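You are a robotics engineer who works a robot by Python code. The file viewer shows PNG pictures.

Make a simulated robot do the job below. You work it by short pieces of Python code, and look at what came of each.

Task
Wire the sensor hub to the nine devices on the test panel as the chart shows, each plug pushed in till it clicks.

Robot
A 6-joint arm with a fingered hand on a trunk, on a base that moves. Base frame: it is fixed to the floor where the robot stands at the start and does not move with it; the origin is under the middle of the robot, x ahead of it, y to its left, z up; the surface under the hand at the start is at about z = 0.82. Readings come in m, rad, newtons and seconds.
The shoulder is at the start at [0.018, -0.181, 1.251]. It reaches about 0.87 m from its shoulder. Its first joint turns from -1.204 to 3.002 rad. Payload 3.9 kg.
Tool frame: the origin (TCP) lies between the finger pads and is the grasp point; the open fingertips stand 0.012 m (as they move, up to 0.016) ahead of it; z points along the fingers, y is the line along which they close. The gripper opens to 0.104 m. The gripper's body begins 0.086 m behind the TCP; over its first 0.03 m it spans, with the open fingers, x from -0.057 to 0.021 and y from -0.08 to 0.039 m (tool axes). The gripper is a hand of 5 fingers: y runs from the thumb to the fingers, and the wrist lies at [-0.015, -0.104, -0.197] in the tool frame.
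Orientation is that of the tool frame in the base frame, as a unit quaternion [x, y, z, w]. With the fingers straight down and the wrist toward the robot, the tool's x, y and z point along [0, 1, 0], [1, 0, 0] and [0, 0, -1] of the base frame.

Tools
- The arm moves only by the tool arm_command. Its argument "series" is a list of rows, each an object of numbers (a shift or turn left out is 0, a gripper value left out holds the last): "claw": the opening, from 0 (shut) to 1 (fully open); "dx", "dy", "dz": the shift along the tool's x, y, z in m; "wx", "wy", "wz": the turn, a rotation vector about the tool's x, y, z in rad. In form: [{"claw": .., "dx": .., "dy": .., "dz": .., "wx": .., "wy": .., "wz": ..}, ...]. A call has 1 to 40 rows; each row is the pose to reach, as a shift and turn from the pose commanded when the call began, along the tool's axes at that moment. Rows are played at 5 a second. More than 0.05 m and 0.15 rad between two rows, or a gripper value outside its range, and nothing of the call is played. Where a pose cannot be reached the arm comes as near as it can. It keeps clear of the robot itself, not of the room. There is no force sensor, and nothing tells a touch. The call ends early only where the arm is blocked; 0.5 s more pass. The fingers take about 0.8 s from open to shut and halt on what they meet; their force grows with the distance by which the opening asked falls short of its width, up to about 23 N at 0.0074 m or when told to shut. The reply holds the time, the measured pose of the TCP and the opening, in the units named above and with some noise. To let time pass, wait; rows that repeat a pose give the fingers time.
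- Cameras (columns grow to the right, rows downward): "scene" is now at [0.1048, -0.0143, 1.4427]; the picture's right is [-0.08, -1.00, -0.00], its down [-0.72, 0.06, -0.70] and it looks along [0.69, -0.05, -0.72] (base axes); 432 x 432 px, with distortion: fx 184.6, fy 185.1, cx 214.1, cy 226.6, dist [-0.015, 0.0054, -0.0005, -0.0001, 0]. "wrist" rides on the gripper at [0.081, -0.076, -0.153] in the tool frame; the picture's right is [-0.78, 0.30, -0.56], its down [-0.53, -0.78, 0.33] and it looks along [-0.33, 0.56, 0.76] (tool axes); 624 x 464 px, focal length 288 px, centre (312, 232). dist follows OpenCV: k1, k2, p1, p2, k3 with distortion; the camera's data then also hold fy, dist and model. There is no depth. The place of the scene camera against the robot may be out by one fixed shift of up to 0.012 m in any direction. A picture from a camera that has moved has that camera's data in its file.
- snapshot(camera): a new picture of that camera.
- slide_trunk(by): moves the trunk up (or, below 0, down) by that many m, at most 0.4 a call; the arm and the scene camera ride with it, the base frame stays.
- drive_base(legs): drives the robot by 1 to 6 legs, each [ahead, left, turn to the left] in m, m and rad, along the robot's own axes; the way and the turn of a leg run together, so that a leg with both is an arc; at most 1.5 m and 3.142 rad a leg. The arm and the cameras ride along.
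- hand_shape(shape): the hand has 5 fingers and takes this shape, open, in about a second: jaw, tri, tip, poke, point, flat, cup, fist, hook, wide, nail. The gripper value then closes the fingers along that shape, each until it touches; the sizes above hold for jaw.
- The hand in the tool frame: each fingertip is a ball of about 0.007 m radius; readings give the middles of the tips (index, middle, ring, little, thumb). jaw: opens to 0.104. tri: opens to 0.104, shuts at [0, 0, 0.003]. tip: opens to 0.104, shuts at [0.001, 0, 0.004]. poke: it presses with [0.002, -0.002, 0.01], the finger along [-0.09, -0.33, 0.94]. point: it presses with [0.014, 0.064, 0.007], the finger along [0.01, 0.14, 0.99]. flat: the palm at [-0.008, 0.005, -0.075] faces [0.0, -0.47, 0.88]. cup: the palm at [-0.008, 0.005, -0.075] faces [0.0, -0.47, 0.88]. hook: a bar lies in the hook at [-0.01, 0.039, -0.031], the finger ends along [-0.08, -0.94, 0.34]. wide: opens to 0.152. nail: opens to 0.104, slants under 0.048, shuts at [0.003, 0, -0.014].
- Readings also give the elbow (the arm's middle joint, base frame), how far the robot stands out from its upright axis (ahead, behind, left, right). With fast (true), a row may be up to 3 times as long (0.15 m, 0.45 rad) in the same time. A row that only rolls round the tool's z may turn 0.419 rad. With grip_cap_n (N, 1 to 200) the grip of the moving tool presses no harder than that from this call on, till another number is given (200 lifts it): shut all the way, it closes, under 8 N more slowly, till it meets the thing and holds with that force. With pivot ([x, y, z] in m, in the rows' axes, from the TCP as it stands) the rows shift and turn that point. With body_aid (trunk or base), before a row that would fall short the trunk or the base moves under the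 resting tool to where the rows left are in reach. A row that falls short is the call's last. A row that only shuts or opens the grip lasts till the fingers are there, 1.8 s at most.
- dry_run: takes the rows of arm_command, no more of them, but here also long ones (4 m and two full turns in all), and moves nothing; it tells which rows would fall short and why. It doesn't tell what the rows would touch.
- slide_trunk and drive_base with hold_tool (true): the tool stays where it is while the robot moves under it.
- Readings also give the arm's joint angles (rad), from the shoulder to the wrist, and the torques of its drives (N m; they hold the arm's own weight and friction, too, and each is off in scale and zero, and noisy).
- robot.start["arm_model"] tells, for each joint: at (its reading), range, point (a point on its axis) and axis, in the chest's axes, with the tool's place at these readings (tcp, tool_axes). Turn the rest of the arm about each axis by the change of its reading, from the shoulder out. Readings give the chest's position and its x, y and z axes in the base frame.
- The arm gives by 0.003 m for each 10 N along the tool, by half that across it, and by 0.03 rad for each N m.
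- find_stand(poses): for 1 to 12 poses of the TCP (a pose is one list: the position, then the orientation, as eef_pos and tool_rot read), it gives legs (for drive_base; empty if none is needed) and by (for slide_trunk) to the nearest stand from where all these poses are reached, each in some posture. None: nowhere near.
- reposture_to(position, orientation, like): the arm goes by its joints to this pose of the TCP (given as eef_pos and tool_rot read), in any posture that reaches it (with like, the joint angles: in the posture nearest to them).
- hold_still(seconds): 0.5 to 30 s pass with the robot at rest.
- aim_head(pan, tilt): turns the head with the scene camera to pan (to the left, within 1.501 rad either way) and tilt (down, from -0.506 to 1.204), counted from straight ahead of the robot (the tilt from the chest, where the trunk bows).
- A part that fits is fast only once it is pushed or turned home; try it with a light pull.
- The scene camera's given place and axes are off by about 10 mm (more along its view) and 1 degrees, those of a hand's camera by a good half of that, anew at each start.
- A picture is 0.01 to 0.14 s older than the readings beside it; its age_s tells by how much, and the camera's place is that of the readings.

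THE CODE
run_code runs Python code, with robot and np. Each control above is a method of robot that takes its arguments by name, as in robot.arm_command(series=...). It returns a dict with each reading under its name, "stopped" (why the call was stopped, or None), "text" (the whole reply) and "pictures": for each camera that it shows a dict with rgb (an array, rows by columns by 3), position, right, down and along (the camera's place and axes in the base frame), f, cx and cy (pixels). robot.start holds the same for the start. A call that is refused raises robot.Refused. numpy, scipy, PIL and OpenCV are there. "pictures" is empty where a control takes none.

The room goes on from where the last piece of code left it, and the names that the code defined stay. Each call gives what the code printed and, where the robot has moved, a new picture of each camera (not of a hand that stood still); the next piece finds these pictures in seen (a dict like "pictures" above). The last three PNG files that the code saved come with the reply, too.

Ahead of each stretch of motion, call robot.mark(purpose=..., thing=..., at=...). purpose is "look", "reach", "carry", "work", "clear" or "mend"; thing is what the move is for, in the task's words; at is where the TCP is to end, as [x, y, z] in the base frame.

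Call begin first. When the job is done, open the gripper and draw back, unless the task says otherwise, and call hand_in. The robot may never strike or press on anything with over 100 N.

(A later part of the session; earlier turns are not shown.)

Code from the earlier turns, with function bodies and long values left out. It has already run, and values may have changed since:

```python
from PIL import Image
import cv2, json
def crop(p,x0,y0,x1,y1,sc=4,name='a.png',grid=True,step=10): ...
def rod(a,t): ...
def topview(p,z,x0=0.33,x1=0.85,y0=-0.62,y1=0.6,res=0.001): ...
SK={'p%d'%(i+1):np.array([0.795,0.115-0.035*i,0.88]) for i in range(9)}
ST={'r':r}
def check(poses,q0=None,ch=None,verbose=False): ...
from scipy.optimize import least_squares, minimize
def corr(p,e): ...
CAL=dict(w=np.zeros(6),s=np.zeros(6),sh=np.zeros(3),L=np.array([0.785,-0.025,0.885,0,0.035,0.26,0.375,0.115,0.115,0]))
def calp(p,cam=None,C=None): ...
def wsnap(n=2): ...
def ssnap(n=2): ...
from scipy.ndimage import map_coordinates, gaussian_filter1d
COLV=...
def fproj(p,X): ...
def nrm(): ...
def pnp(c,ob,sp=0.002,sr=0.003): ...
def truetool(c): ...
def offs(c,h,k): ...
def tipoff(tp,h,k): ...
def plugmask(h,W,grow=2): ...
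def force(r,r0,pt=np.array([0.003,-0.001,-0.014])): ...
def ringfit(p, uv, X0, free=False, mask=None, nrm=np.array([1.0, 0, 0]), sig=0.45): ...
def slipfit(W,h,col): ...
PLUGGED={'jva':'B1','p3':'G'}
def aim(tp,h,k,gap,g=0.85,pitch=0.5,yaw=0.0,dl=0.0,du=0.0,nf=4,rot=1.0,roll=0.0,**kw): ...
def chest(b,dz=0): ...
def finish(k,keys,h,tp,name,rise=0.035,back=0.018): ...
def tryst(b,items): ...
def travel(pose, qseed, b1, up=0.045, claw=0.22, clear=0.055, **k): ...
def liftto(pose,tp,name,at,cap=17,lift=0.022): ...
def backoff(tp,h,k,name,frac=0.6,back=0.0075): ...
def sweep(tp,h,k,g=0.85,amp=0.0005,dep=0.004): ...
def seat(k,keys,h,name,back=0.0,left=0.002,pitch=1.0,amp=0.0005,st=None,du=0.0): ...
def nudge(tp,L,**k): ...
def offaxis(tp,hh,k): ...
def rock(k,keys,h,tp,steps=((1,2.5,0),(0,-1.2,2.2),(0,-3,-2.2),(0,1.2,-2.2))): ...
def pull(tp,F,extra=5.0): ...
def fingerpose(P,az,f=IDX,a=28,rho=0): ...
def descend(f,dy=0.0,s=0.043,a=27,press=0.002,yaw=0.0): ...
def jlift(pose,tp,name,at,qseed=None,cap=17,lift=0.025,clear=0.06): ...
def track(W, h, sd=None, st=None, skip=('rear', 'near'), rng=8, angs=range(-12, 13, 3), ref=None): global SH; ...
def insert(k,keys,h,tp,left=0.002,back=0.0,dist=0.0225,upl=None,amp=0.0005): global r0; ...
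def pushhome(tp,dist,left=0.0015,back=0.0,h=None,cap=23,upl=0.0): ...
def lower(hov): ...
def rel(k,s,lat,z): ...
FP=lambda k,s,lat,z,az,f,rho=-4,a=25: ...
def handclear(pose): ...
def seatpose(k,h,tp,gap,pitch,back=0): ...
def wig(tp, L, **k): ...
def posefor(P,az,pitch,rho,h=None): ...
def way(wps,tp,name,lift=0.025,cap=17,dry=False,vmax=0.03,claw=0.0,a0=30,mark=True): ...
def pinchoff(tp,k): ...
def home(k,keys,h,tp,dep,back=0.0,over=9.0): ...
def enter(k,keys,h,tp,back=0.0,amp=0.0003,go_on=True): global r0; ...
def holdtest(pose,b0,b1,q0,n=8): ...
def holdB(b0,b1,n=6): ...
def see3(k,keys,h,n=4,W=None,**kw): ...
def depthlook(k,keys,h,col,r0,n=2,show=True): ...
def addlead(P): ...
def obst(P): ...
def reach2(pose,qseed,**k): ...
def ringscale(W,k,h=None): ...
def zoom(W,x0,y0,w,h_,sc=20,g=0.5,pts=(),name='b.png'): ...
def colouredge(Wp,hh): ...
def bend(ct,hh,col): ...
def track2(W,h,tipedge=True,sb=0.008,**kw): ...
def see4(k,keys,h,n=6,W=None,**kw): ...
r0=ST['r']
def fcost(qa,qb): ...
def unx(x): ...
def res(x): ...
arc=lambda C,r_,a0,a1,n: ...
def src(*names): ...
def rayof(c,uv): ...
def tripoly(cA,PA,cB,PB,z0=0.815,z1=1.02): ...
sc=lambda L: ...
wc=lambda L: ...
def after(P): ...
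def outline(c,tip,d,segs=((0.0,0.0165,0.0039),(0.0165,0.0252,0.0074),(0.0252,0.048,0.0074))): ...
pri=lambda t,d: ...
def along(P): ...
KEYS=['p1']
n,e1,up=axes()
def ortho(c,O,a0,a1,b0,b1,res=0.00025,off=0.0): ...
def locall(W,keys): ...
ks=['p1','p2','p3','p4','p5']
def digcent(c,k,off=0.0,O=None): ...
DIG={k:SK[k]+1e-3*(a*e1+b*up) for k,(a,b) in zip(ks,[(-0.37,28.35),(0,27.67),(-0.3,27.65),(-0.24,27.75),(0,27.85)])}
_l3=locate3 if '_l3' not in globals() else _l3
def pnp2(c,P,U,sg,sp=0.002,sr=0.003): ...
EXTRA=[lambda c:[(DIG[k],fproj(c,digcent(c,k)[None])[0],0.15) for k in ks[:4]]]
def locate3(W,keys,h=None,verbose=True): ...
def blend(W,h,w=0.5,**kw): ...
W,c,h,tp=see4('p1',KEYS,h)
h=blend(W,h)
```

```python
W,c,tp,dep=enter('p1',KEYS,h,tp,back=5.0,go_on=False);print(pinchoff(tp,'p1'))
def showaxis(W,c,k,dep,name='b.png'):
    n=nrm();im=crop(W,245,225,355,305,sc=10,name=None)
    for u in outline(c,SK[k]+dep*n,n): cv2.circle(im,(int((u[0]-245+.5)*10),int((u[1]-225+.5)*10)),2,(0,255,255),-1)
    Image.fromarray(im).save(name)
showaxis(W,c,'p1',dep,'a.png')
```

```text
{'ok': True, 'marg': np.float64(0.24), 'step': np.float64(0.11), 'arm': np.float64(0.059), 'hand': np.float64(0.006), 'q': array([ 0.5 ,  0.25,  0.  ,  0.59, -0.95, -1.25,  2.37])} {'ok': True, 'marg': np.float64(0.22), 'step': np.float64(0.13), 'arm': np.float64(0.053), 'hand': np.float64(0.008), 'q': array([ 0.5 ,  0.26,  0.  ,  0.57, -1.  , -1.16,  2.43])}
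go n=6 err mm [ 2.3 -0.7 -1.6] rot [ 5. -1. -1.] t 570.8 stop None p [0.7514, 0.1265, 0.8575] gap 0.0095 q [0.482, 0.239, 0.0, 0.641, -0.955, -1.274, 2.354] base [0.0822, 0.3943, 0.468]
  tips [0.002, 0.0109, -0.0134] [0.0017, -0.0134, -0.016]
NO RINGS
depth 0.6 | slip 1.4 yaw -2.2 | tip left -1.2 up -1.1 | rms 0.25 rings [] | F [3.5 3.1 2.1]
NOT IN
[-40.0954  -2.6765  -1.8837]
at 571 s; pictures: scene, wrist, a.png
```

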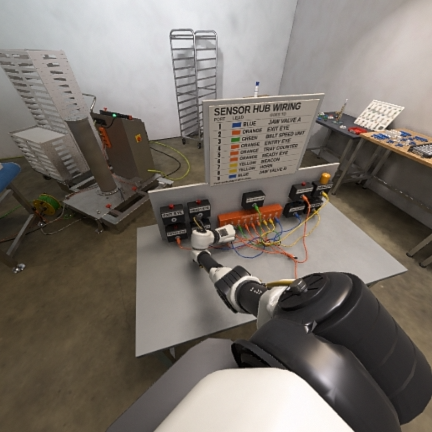

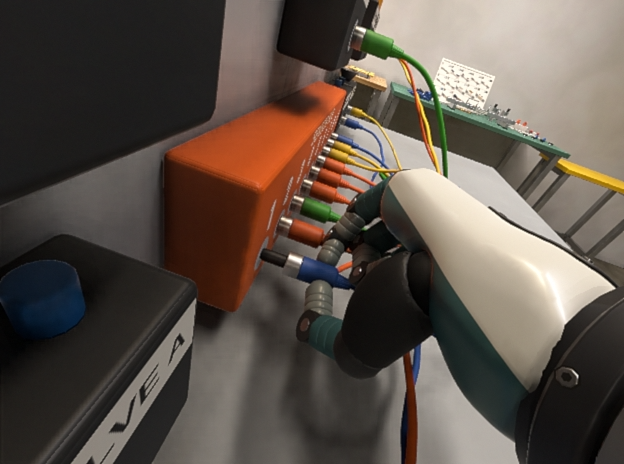

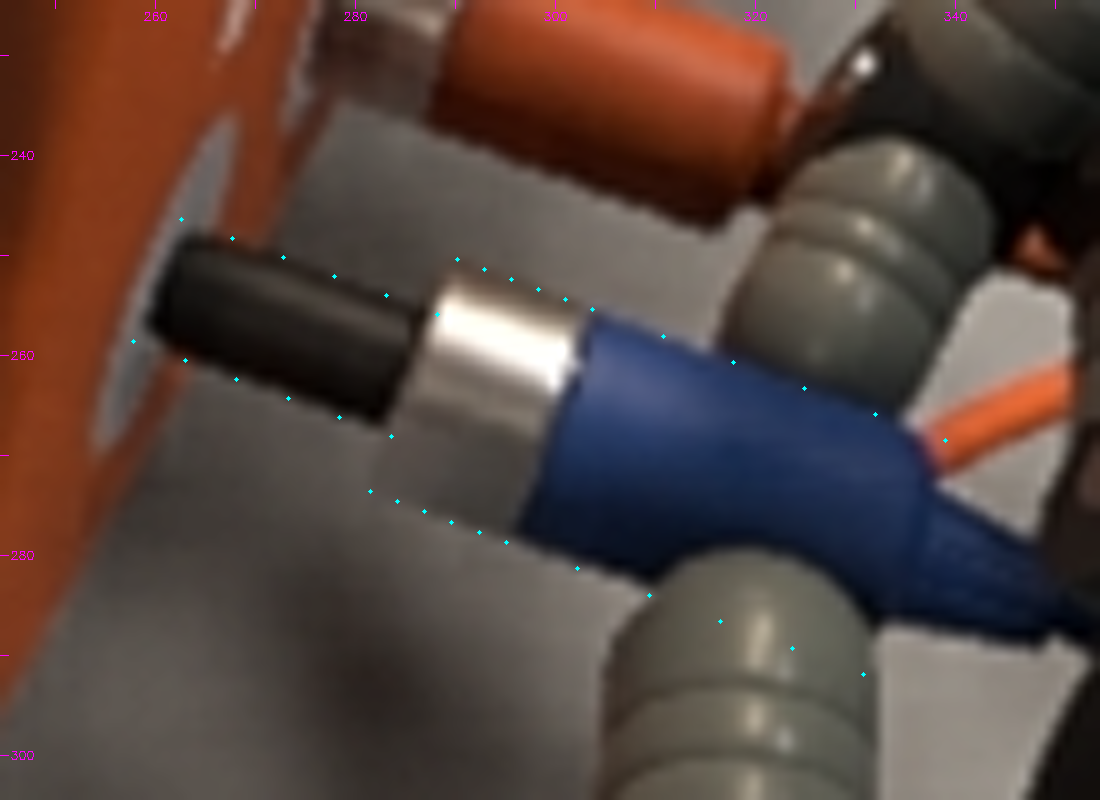

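```python
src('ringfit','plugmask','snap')
print(force(ST['r'],r0),np.degrees(CAL['L'][3]))
for i in range(3):
    x=robot.snapshot(camera='wrist');print({k:x.get(k) for k in('joint torques','eef_pos','time_s')})
W=wsnap(8);g=track2(W,h,tipedge=False)
c0=calp(W);m=plugmask(g,W,1);uv=fproj(c0,SK['p1'][None])[0];print(uv)
x=ringfit(c0,np.array([261,252.7]),SK['p1'],nrm=nrm(),mask=m);print(x and {k:x[k] for k in('uv','con','rms')})
crop(W,250,0,400,290,sc=4,name='a.png');zoom(W,248,230,40,45,sc=22,g=0.6)
```

```text
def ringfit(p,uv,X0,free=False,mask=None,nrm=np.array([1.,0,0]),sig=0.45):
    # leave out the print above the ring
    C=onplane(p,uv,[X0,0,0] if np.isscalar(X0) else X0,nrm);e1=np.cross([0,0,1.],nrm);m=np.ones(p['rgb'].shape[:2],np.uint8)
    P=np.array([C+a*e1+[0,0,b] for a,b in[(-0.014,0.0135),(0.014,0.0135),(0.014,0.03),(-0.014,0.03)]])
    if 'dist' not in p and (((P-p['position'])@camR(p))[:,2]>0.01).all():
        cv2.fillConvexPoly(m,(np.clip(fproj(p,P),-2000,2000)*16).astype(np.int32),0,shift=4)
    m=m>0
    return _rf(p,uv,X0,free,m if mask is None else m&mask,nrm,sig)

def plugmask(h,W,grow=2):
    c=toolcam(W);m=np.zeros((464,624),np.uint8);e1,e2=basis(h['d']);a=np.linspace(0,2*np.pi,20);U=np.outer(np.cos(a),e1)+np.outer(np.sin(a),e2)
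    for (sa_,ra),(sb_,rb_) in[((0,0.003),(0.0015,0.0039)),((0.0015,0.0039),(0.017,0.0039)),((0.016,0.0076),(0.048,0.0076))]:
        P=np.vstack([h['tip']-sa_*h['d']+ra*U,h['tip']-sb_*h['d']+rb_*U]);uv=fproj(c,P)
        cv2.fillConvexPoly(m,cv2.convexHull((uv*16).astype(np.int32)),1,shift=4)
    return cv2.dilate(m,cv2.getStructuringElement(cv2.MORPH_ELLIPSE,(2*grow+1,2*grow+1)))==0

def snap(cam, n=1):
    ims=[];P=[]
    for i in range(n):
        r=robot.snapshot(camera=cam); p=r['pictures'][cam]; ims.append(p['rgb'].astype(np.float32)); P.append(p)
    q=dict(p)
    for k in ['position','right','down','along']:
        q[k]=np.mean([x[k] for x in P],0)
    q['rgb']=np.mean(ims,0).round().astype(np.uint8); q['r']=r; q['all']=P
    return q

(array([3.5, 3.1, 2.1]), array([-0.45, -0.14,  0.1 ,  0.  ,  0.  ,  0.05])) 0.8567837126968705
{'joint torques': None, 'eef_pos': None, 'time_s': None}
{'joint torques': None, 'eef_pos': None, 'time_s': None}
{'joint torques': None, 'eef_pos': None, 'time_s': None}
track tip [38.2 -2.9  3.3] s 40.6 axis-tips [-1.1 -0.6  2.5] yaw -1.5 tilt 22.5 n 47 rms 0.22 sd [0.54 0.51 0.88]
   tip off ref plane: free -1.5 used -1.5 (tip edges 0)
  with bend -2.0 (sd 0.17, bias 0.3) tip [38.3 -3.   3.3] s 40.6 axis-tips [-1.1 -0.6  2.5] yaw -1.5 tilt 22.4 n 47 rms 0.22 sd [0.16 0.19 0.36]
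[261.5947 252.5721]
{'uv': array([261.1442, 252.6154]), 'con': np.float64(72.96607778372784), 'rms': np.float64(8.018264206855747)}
at 571 s; pictures: a.png, b.png
```

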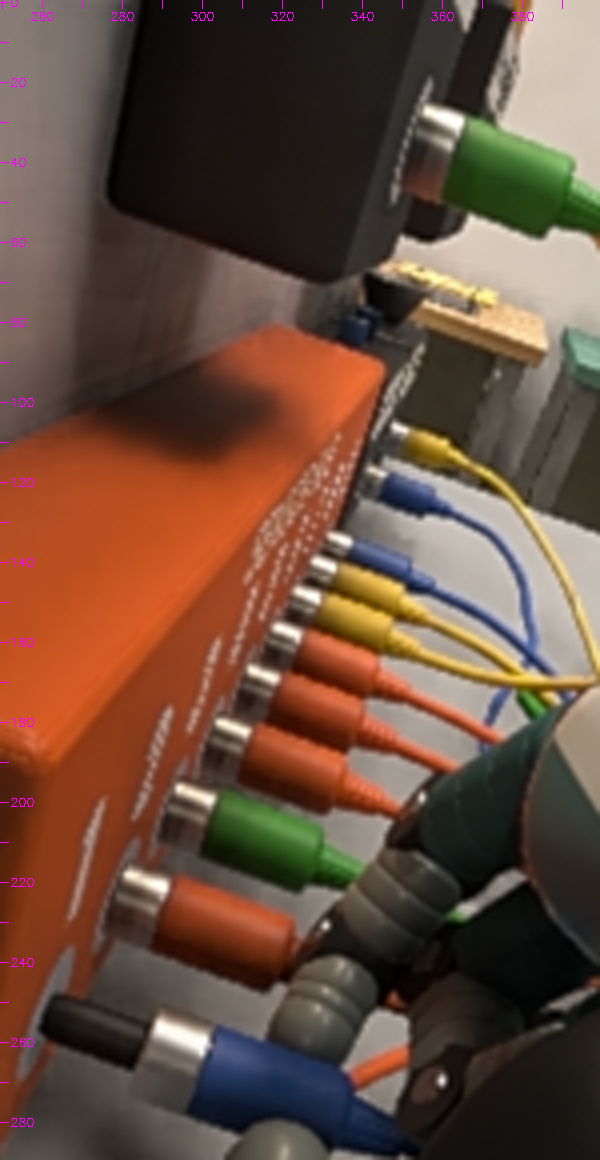

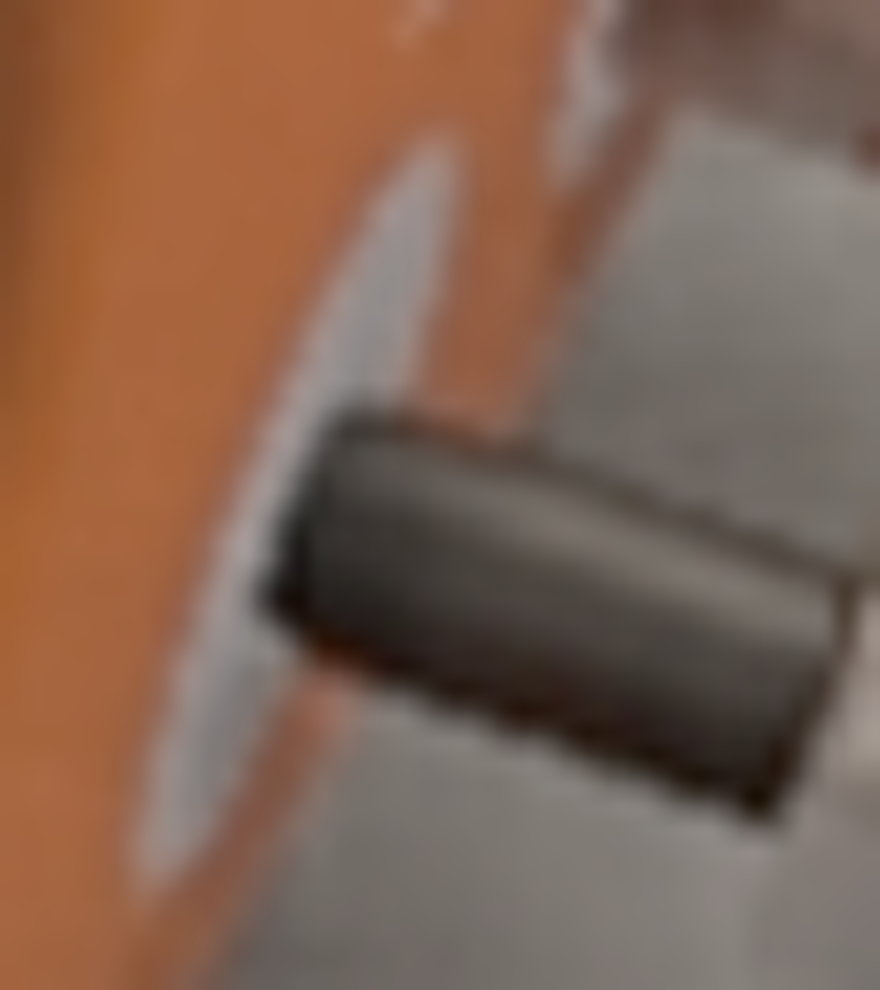

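```python
COLK=dict(p1='blue',p2='orange',p3='green',p4='orange',p5='orange',p6='orange',p7='yellow',p8='yellow',p9='blue',belt='green',jvb='blue',horn='yellow',jva='blue',entry='orange',tray='orange',beacon='yellow',ready='orange',exit='orange')
def plugedges(c,k,sides=(-1,1),ss=np.arange(0.0115,0.021,0.001),show=None):
    n=nrm();Cc=c['rgb'].astype(float)@COLV[COLK[k]];out={}
    for sg in sides:
        o=[]
        for s in ss:
            X=SK[k]-s*n;v=X-c['position'];e=np.cross(n,v);e/=np.linalg.norm(e);a=fproj(c,np.array([X+sg*0.0074*e,X+sg*0.0084*e]));N=(a[1]-a[0])/np.linalg.norm(a[1]-a[0]);t=np.arange(-2.5,2.51,0.1)
            pr=map_coordinates(Cc,(a[0]+np.outer(t,N)).T[::-1],order=3,prefilter=True);gr=-np.gradient(pr);i=gr.argmax();lo,hi=max(0,i-9),min(len(t),i+10);w=np.maximum(gr[lo:hi]-0.4*gr[i],0)
            o.append(((t[lo:hi]*w).sum()/w.sum(),gr[i]*10,*(a[0]+N*(t[lo:hi]*w).sum()/w.sum())))
        out[sg]=np.array(o)
    return out
c0=calp(W);cr,s_=pnp(c0,{'p1':x['uv']});print((s_.x*1e3).round(1))
for k in('p2','p3','p4','p9','jvb','horn','belt'):
    o=plugedges(cr,k);X=SK[k]-0.016*n;sc_=288/((X-cr['position'])@cr['along'])*1e-3
    print(k,'px/mm %.2f'%sc_,[(sg,o[sg][:,0].mean().round(2),o[sg][:,0].std().round(2),o[sg][:,1].mean().round(0),o[sg][5,2:].round(0).tolist()) for sg in o],'mid %.2f'%((o[1][:,0].mean()-o[-1][:,0].mean())/2))
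tpr=truetool(cr);print('ring only',tipoff(tpr,g,'p1')*1e3)
```

```text
[ 0.2 -0.   0.   0.   0.1 -0. ]
p2 px/mm 1.41 [(-1, np.float64(-0.01), np.float64(0.04), np.float64(44.0), [304.0, 222.0]), (1, np.float64(-0.67), np.float64(0.16), np.float64(10.0), [297.0, 241.0])] mid -0.33
p3 px/mm 1.23 [(-1, np.float64(0.16), np.float64(0.14), np.float64(23.0), [314.0, 200.0]), (1, np.float64(-0.69), np.float64(0.33), np.float64(5.0), [308.0, 217.0])] mid -0.42
p4 px/mm 1.09 [(-1, np.float64(0.74), np.float64(0.06), np.float64(33.0), [322.0, 183.0]), (1, np.float64(-0.04), np.float64(0.31), np.float64(10.0), [316.0, 199.0])] mid -0.39
p9 px/mm 0.69 [(-1, np.float64(0.4), np.float64(0.08), np.float64(20.0), [343.0, 135.0]), (1, np.float64(-2.46), np.float64(0.01), np.float64(5.0), [340.0, 144.0])] mid -1.43
jvb px/mm 0.55 [(-1, np.float64(0.25), np.float64(0.12), np.float64(17.0), [351.0, 119.0]), (1, np.float64(-1.08), np.float64(0.17), np.float64(15.0), [348.0, 126.0])] mid -0.67
horn px/mm 0.47 [(-1, np.float64(0.79), np.float64(0.05), np.float64(33.0), [356.0, 107.0]), (1, np.float64(-0.42), np.float64(0.11), np.float64(19.0), [353.0, 115.0])] mid -0.61
belt px/mm 1.26 [(-1, np.float64(-0.34), np.float64(0.36), np.float64(21.0), [376.0, 32.0]), (1, np.float64(-0.29), np.float64(0.28), np.float64(10.0), [368.0, 53.0])] mid 0.02
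ring only [-0.3739  0.8369  0.559 ]
at 571 s; pictures: none, as the robot has not moved
```

```python
EXTRA[0]=None
robot.mark(purpose='mend',thing='blue plug into port 1',at=(tp[0]+0.017*nrm()).tolist())
r=nudge(tp,[(-3.5,0,0),(-5.5,-0.8,-0.9),(-5.5,-0.8,-0.9)])
W,c,h,tp=see4('p1',KEYS,g,tipedge=False);print(pinchoff(tp,'p1'),force(ST['r'],r0)[0])
def plugcheck(c,keys=('p2','p3','jvb','horn','belt')):
    for k in keys:
        o=plugedges(c,k);print(k,'top %.2f mid %.2f'%(-o[-1][:,0].mean(),(o[1][:,0].mean()-o[-1][:,0].mean())/2),end=' | ')
    print()
plugcheck(c)
```

```text
go n=3 err mm [-2.8 -3.5 -3.1] rot [ 3. -1.  2.] t 571.9 stop None p [0.7486, 0.1263, 0.8575] gap 0.0094 q [0.463, 0.239, 0.0, 0.675, -0.949, -1.285, 2.344] base [0.0824, 0.3944, 0.47]
  tips [0.002, 0.0109, -0.0134] [0.0054, -0.0135, -0.0164]
track tip [37.2  6.3  4.1] s 39.1 axis-tips [-1.4 -0.1  3.2] yaw 11.3 tilt 24.2 n 46 rms 0.26 sd [0.61 0.49 0.84]
   tip off ref plane: free -0.4 used -0.4 (tip edges 0)
  with bend 6.3 (sd 0.13, bias 0.3) tip [36.9  6.5  4.5] s 39.1 axis-tips [-1.4 -0.1  3.2] yaw 11.7 tilt 25.0 n 46 rms 0.27 sd [0.16 0.21 0.36]
rings {'p1': 0.0} e [ 0.9 -0.3  0.2  0.1  0.3 -0. ] sd z 2.0
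tip vs p1: gap 2.7 left -8.7 up 2.9 | axis yaw -11.2 pitch 3.9
[-41.1935  -1.0715   0.3904] [-1.5  1.2  0.7]
p2 top -0.27 mid -0.57 | p3 top -0.42 mid -0.63 | jvb top -0.50 mid -0.86 | horn top -0.75 mid -0.80 | belt top -0.05 mid -0.10 |
at 572 s; pictures: scene, wrist, a.png
```

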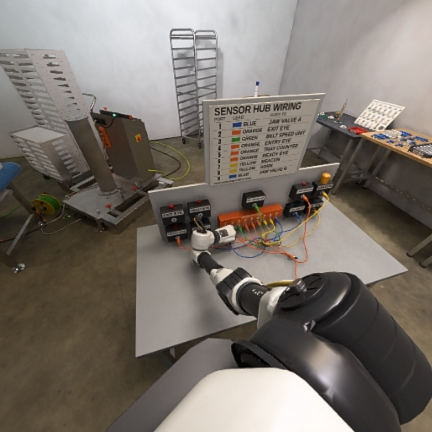

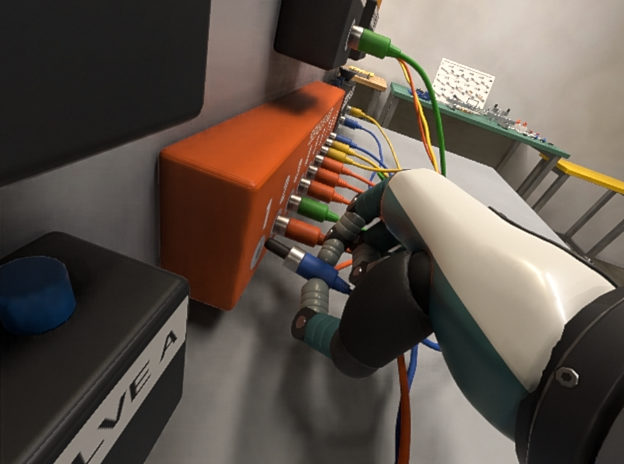

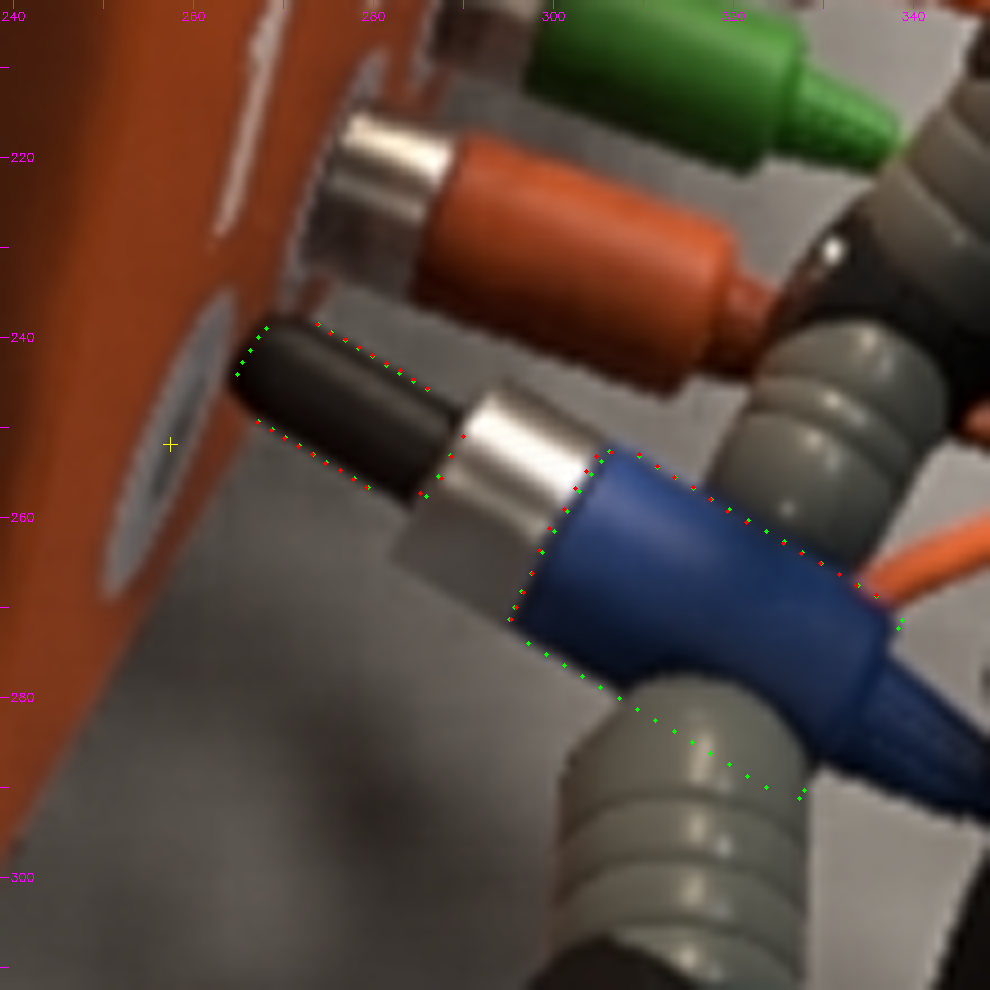

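```python
h=blend(W,h,**{}) if False else h
r=aim(tp,h,'p1',0.0035,g=0.97,pitch=1.5,yaw=-3.5)
W,c,h,tp=see4('p1',KEYS,h);print(pinchoff(tp,'p1'));plugcheck(c)
```

```text
min hand clear 0.016 seated 0.003
go n=5 err mm [-0.2 -1.1 -0.6] rot [-2. -6.  8.] t 573.0 stop None p [0.7475, 0.1294, 0.856] gap 0.0099 q [0.367, 0.257, 0.0, 0.826, -0.922, -1.215, 2.203] base [0.0823, 0.3943, 0.47]
  tips [0.002, 0.0109, -0.0134] [0.005, -0.0134, -0.016]
track tip [38.5  5.4  2.2] s 39.3 axis-tips [-1.2 -0.   3.2] yaw 9.8 tilt 20.7 n 46 rms 0.26 sd [0.14 0.18 0.32]
   tip off ref plane: free -2.6 used -2.6 (tip edges 5)
  with bend 5.6 (sd 0.09, bias 0.3) tip [37.4  6.3  3.8] s 39.3 axis-tips [-1.2 -0.3  2.8] yaw 11.6 tilt 24.1 n 45 rms 0.41 sd [0.16 0.2  0.36]
rings {'p1': 0.0} e [ 0.9  0.9  0.1 -0.4  0.4 -0.1] sd z 2.0
tip vs p1: gap 4.0 left 0.3 up 0.4 | axis yaw -2.7 pitch 2.4
[-43.4621   1.7379  -1.526 ]
p2 top 0.15 mid -0.14 | p3 top 0.06 mid -0.10 | jvb top 0.39 mid -0.12 | horn top -0.11 mid 0.05 | belt top 0.27 mid 0.45 |
at 573 s; pictures: scene, wrist, a.png
```

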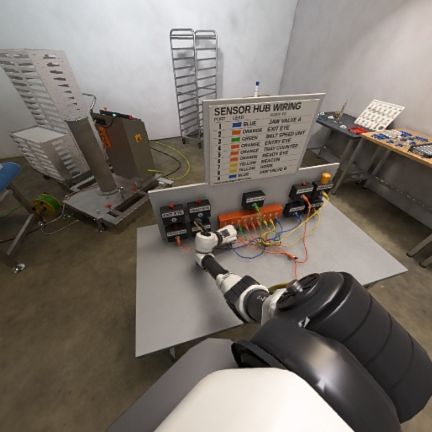

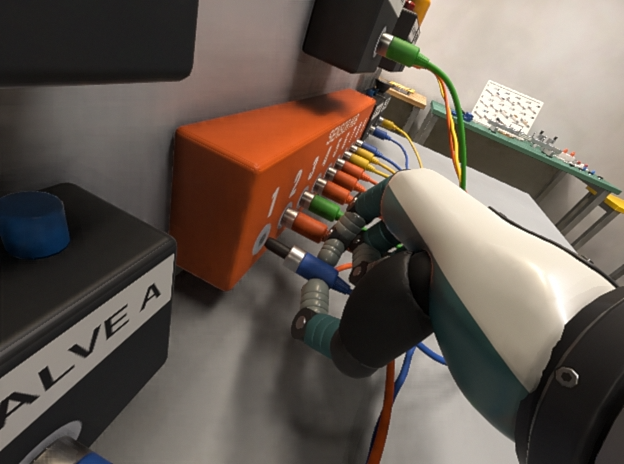

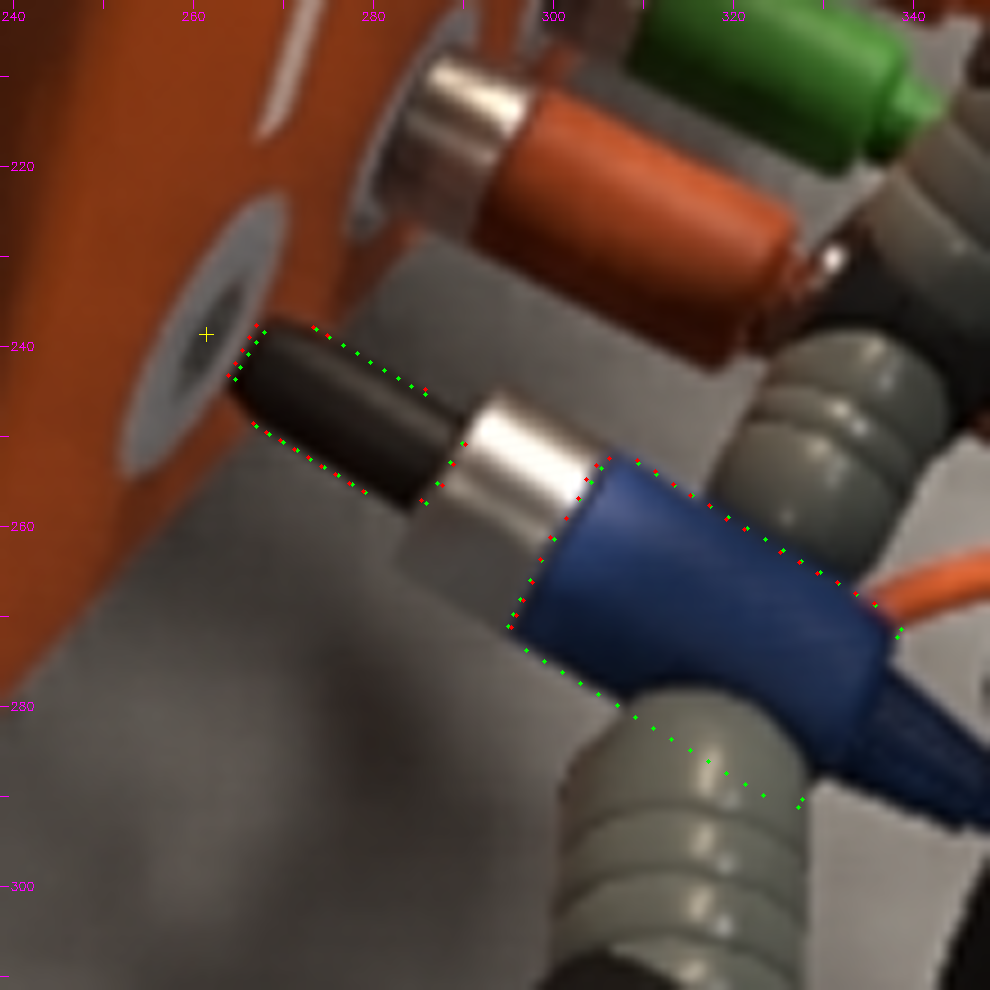

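```python
h=blend(W,h,w=0.75);print(tipoff(tp,h,'p1')*1e3)
for bk in(0,3,5): print(bk,handclear(seatpose('p1',h,tp,-0.018,0,bk)))
robot.mark(purpose='work',thing='blue plug into port 1',at=(tp[0]+0.02*nrm()).tolist())
r0=ST['r'];sweep(tp,h,'p1',g=1.0,amp=0.0002,dep=0.004)
W,c,hh,tp,dep=depthlook('p1',KEYS,h,'blue',r0,n=4);print(pinchoff(tp,'p1'));showaxis(W,c,'p1',dep,'a.png')
```

```text
track tip [38.5  5.4  2.2] s 39.3 axis-tips [-1.2 -0.   3.2] yaw 9.8 tilt 20.7 n 46 rms 0.26 sd [0.14 0.18 0.32]
   tip off ref plane: free -2.6 used -2.6 (tip edges 5)
[3.8967 1.5109 1.4036]
0 [-0.002  0.055  0.03   0.01   0.029  0.014  0.036  0.031]
3 [0.007 0.061 0.033 0.011 0.027 0.016 0.038 0.033]
5 [0.013 0.065 0.036 0.012 0.027 0.018 0.04  0.035]
go n=6 err mm [ 0.2 -0.1 -1.3] rot [ 3. -1. -1.] t 574.7 stop None p [0.7544, 0.1267, 0.8548] gap 0.0096 q [0.403, 0.26, 0.0, 0.763, -0.932, -1.192, 2.22] base [0.0823, 0.3943, 0.468]
  tips [0.002, 0.0109, -0.0134] [0.0034, -0.014, -0.0152]
depth 3.8 | slip 0.6 yaw -0.3 | tip left 0.2 up 0.1 | rms 0.26 rings ['p1'] | F [ 2.6  0.3 -0.9]
[-35.7653  -0.2419  -3.2693]
at 575 s; pictures: scene, wrist, a.png
```

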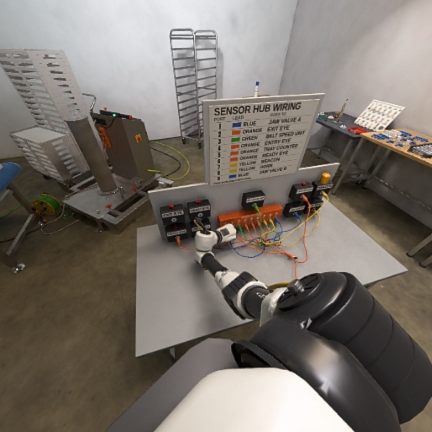

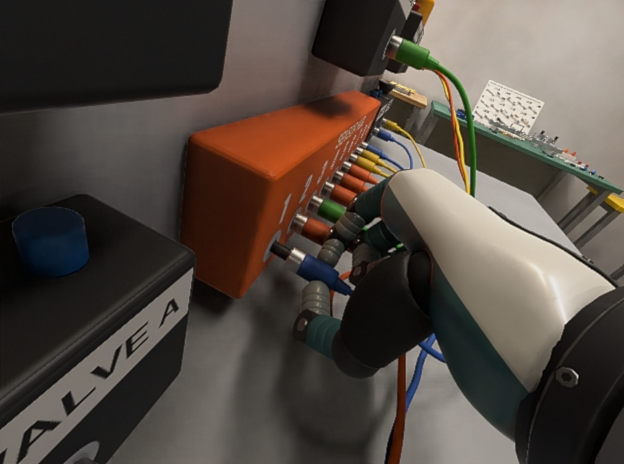

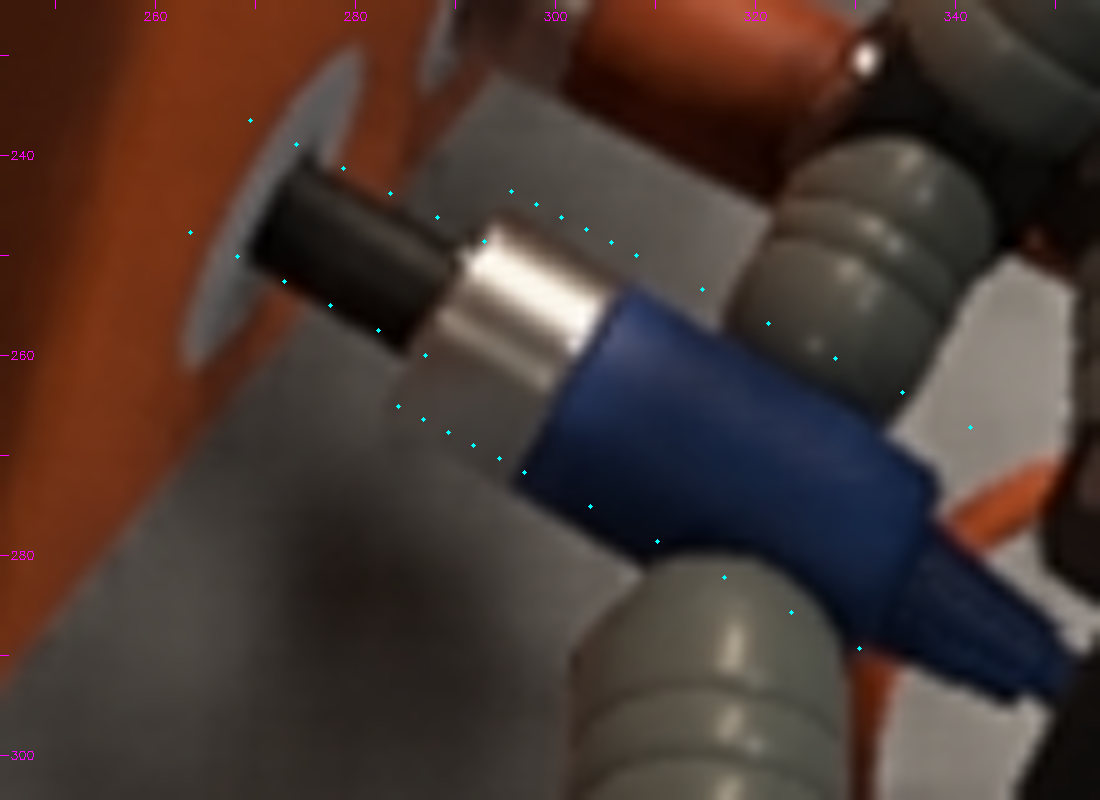

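```python
L=[(0.8,-0.2,1.7,1.3,0),(2.0,-0.4,3.3,2.7,0),(4.5,-0.2,3.4,4,0),(7.5,0.3,3.6,4,0),(10.5,0.8,3.7,4,0),(13,1.2,3.8,4,0)]
r=wig(tp,L,claw=0.0,grip_cap_n=23)
h['d']=rod(np.array([0,1.,0]),np.radians(-4))@h['d'];h['tip']=h['mid']+0.038*h['d']
def look2(k,col,ref):
    W=wsnap(3);hh=slipfit(W,ref,col);c=locate3(W,KEYS,hh,verbose=False);tp=truetool(c);o=tipoff(tp,hh,k)*1e3
    print('depth %.1f | tip left %.1f up %.1f | rms %.2f rings %s | F'%(-o[0],o[1],o[2],hh['rms'],list(c['ob'])),force(W['rd'],r0)[0]);offaxis(tp,hh,k);showaxis(W,c,k,-o[0]*1e-3,'a.png');return W,c,hh,tp,-o[0]*1e-3
W,c,hh,tp,dep=look2('p1','blue',h);print(handclear(tp))
```

```text
go n=6 err mm [5.8 1.  1.9] rot [6. 5. 2.] t 576.2 stop None p [0.7629, 0.127, 0.856] gap 0.009 q [0.403, 0.267, 0.0, 0.74, -0.972, -1.136, 2.292] base [0.0823, 0.3943, 0.468]
  tips [0.002, 0.0109, -0.0134] [0.0035, -0.0115, -0.016]
depth 11.3 | tip left 1.0 up 1.0 | rms 0.30 rings ['p1'] | F [9.2 2.7 0.9]
pinch fwd,left,up [-27.8  -2.1  -0.9] yaw 3.3
[0.023 0.071 0.044 0.02  0.032 0.027 0.045 0.042]
at 576 s; pictures: scene, wrist, a.png
```

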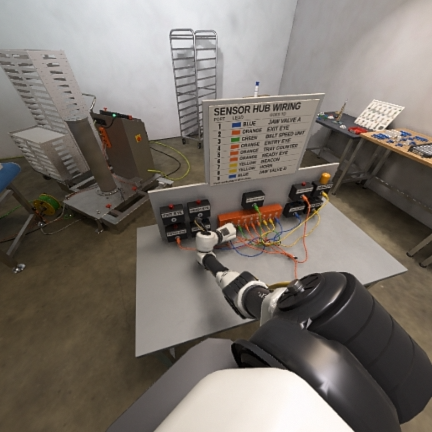

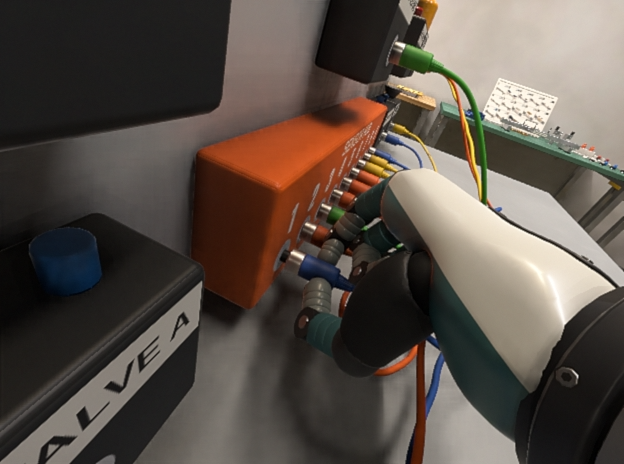

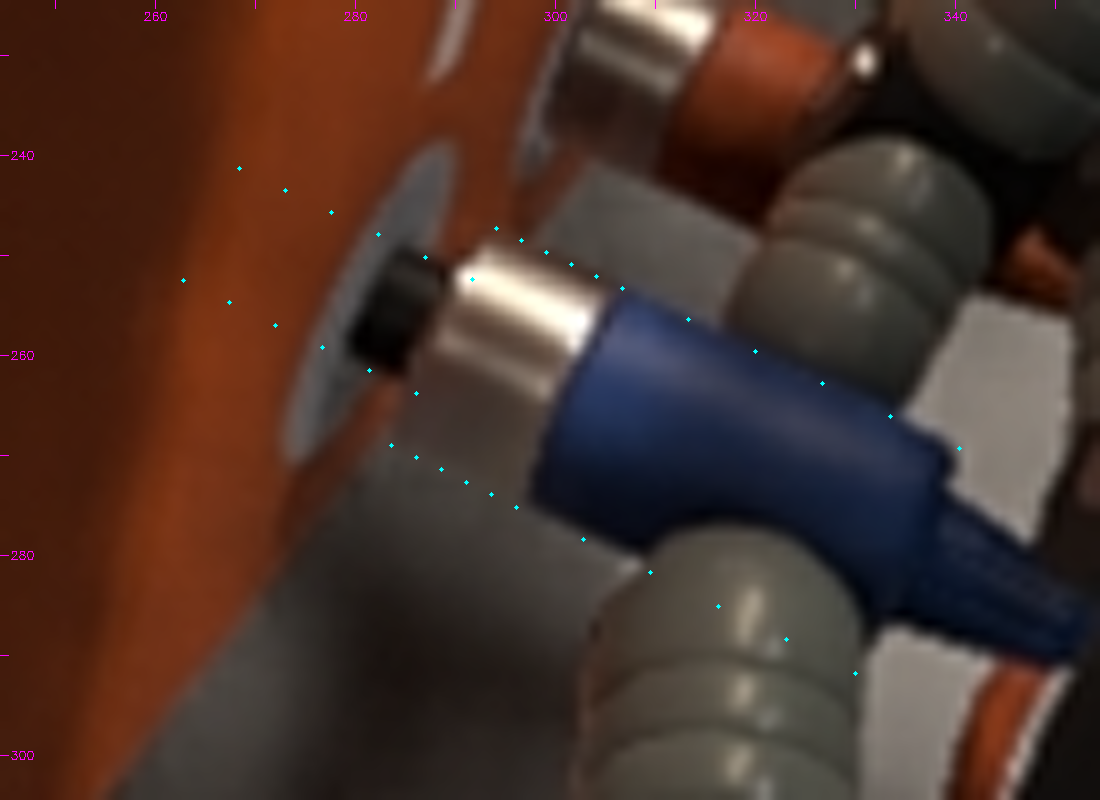

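```python
r=wig(tp,[(1.5,0.6,0.6,0,0),(4,1.0,0.9,0,0),(6.5,1.3,1.0,0,0),(8.5,1.6,1.1,0,0),(8.5,1.6,1.1,0,0)],claw=0.0,grip_cap_n=23)
W,c,hh,tp,dep=look2('p1','blue',h);print(handclear(tp))
```

```text
go n=5 err mm [ 2.3 -0.3  0.4] rot [-0.  0. -4.] t 577.2 stop None p [0.7697, 0.1279, 0.8564] gap 0.0091 q [0.435, 0.267, 0.0, 0.688, -0.984, -1.121, 2.309] base [0.0823, 0.3943, 0.468]
  tips [0.002, 0.0109, -0.0134] [0.0031, -0.0124, -0.0168]
depth 16.7 | tip left 1.0 up 0.8 | rms 0.33 rings ['p1'] | F [16.1  3.8  1. ]
pinch fwd,left,up [-22.1  -1.4  -1. ] yaw 3.2
[0.017 0.067 0.038 0.014 0.026 0.021 0.04  0.036]
at 577 s; pictures: scene, wrist, a.png
```

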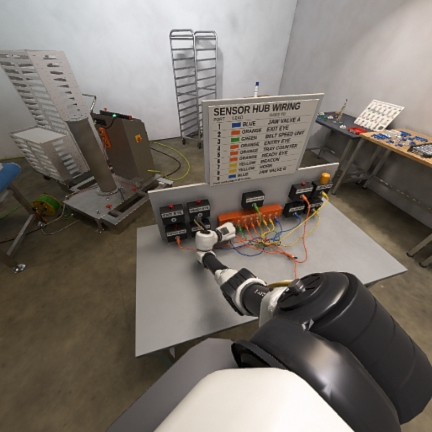

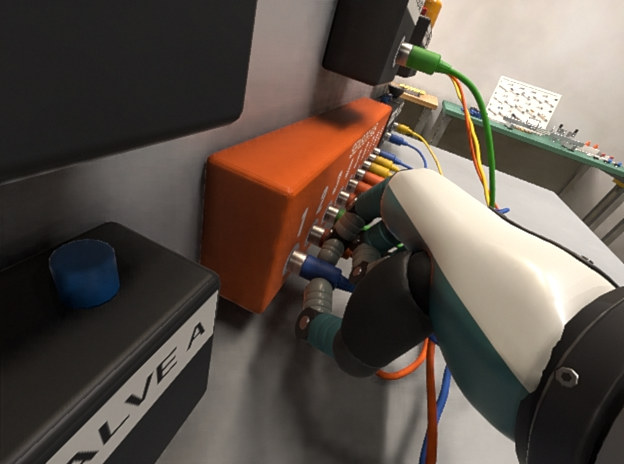

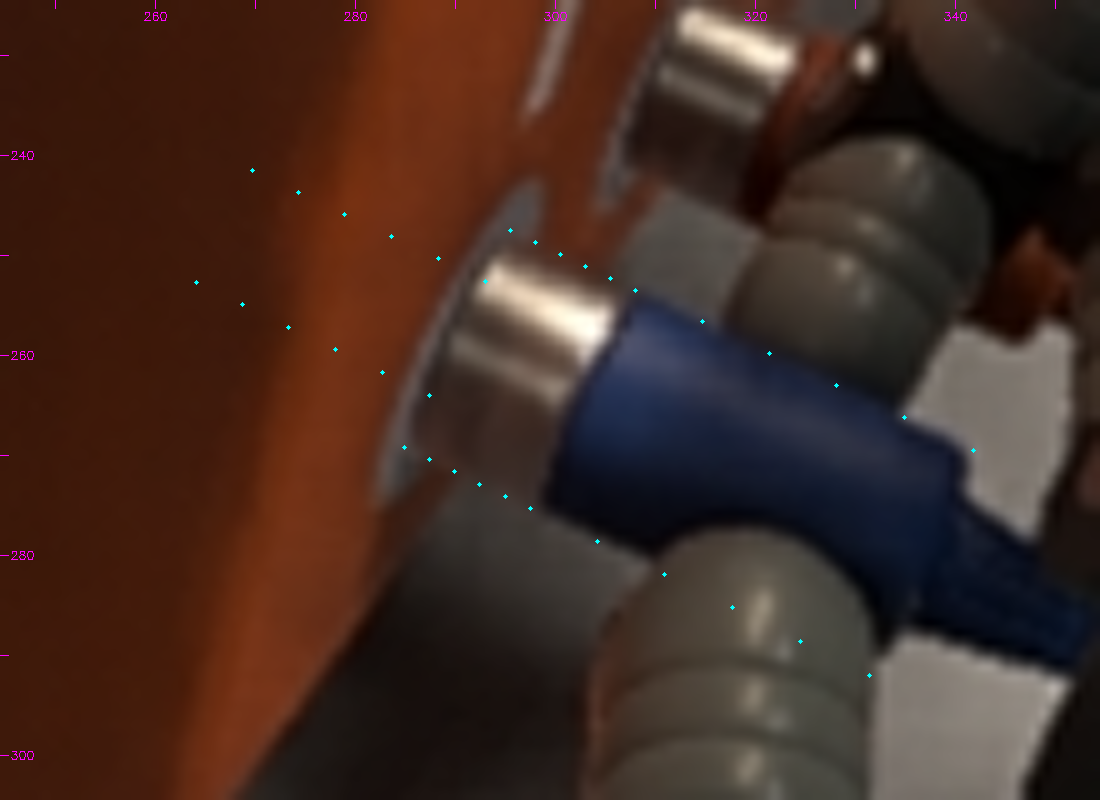

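```python
W,c,tp=finish('p1',KEYS,h,tp,'B1',0.038,0.018)
print(PLUGGED)
```

```text
go n=3 err mm [-9.2 -4.9 -3.7] rot [ 1. -7.  3.] t 578.3 stop None p [0.7669, 0.129, 0.8584] gap 0.0081 q [0.4, 0.269, 0.0, 0.752, -0.97, -1.134, 2.288] base [0.0826, 0.3944, 0.47]
depth 16.4 | slip -0.4 yaw -3.4 | tip left 1.9 up 2.1 | rms 0.34 rings ['p1'] | F [-4.9  3.7  1.8]
go n=5 err mm [ 3.5 -2.5 -1.9] rot [ 1. -4.  2.] t 580.0 stop None p [0.7441, 0.1434, 0.8936] gap 0.023 q [0.298, 0.251, 0.0, 1.04, -0.913, -1.271, 2.14] base [0.0824, 0.3944, 0.47]
HELD, released
NO RINGS
{'jva': 'B1', 'p3': 'G', 'p4': 'OD', 'p5': 'OA', 'p6': 'OC', 'p7': 'Y2', 'p8': 'Y1', 'p9': 'B2', 'entry': 'OD', 'jvb': 'B2', 'horn': 'Y1', 'tray': 'OA', 'beacon': 'Y2', 'belt': 'G', 'p2': 'OB', 'p1': 'B1'}
at 580 s; pictures: scene, wrist, a.png
```

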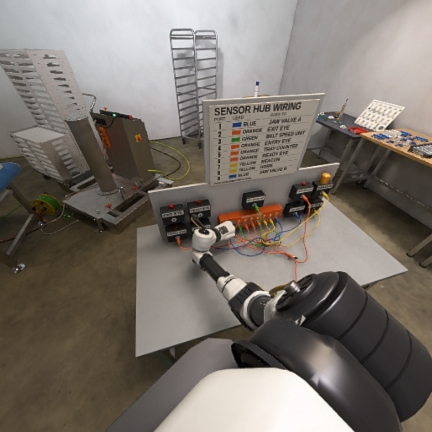

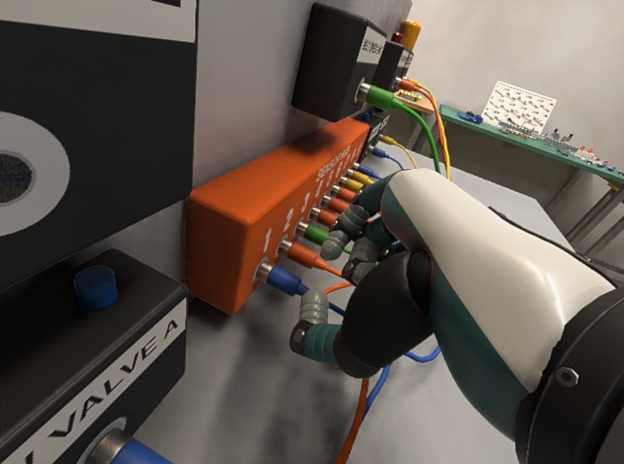

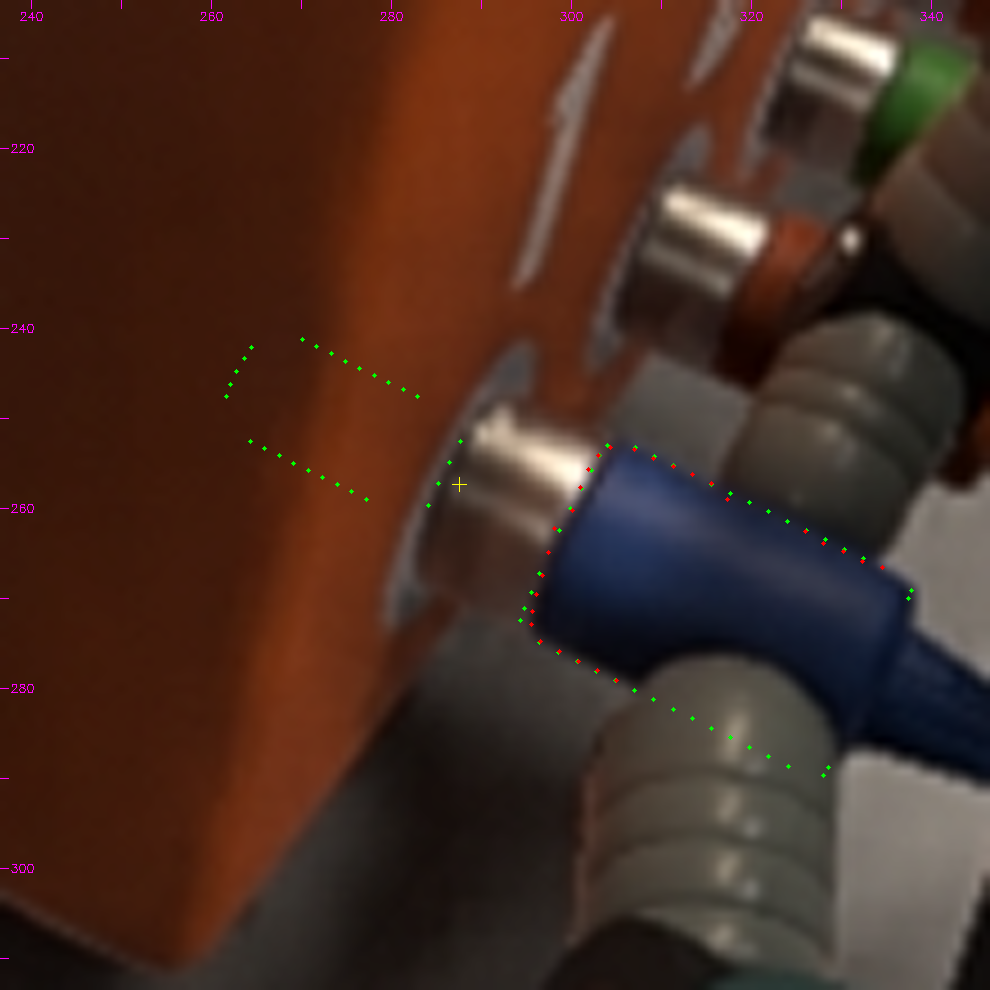

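```python
S=ssnap(12);cS=calp(S)
Image.fromarray(topview(cS,0.826,0.36,0.80,-0.33,0.22,0.0005)).save('a.png')
crop(S,225,215,325,300,sc=11,name='b.png')
```

```text
at 580 s; pictures: a.png, b.png
```

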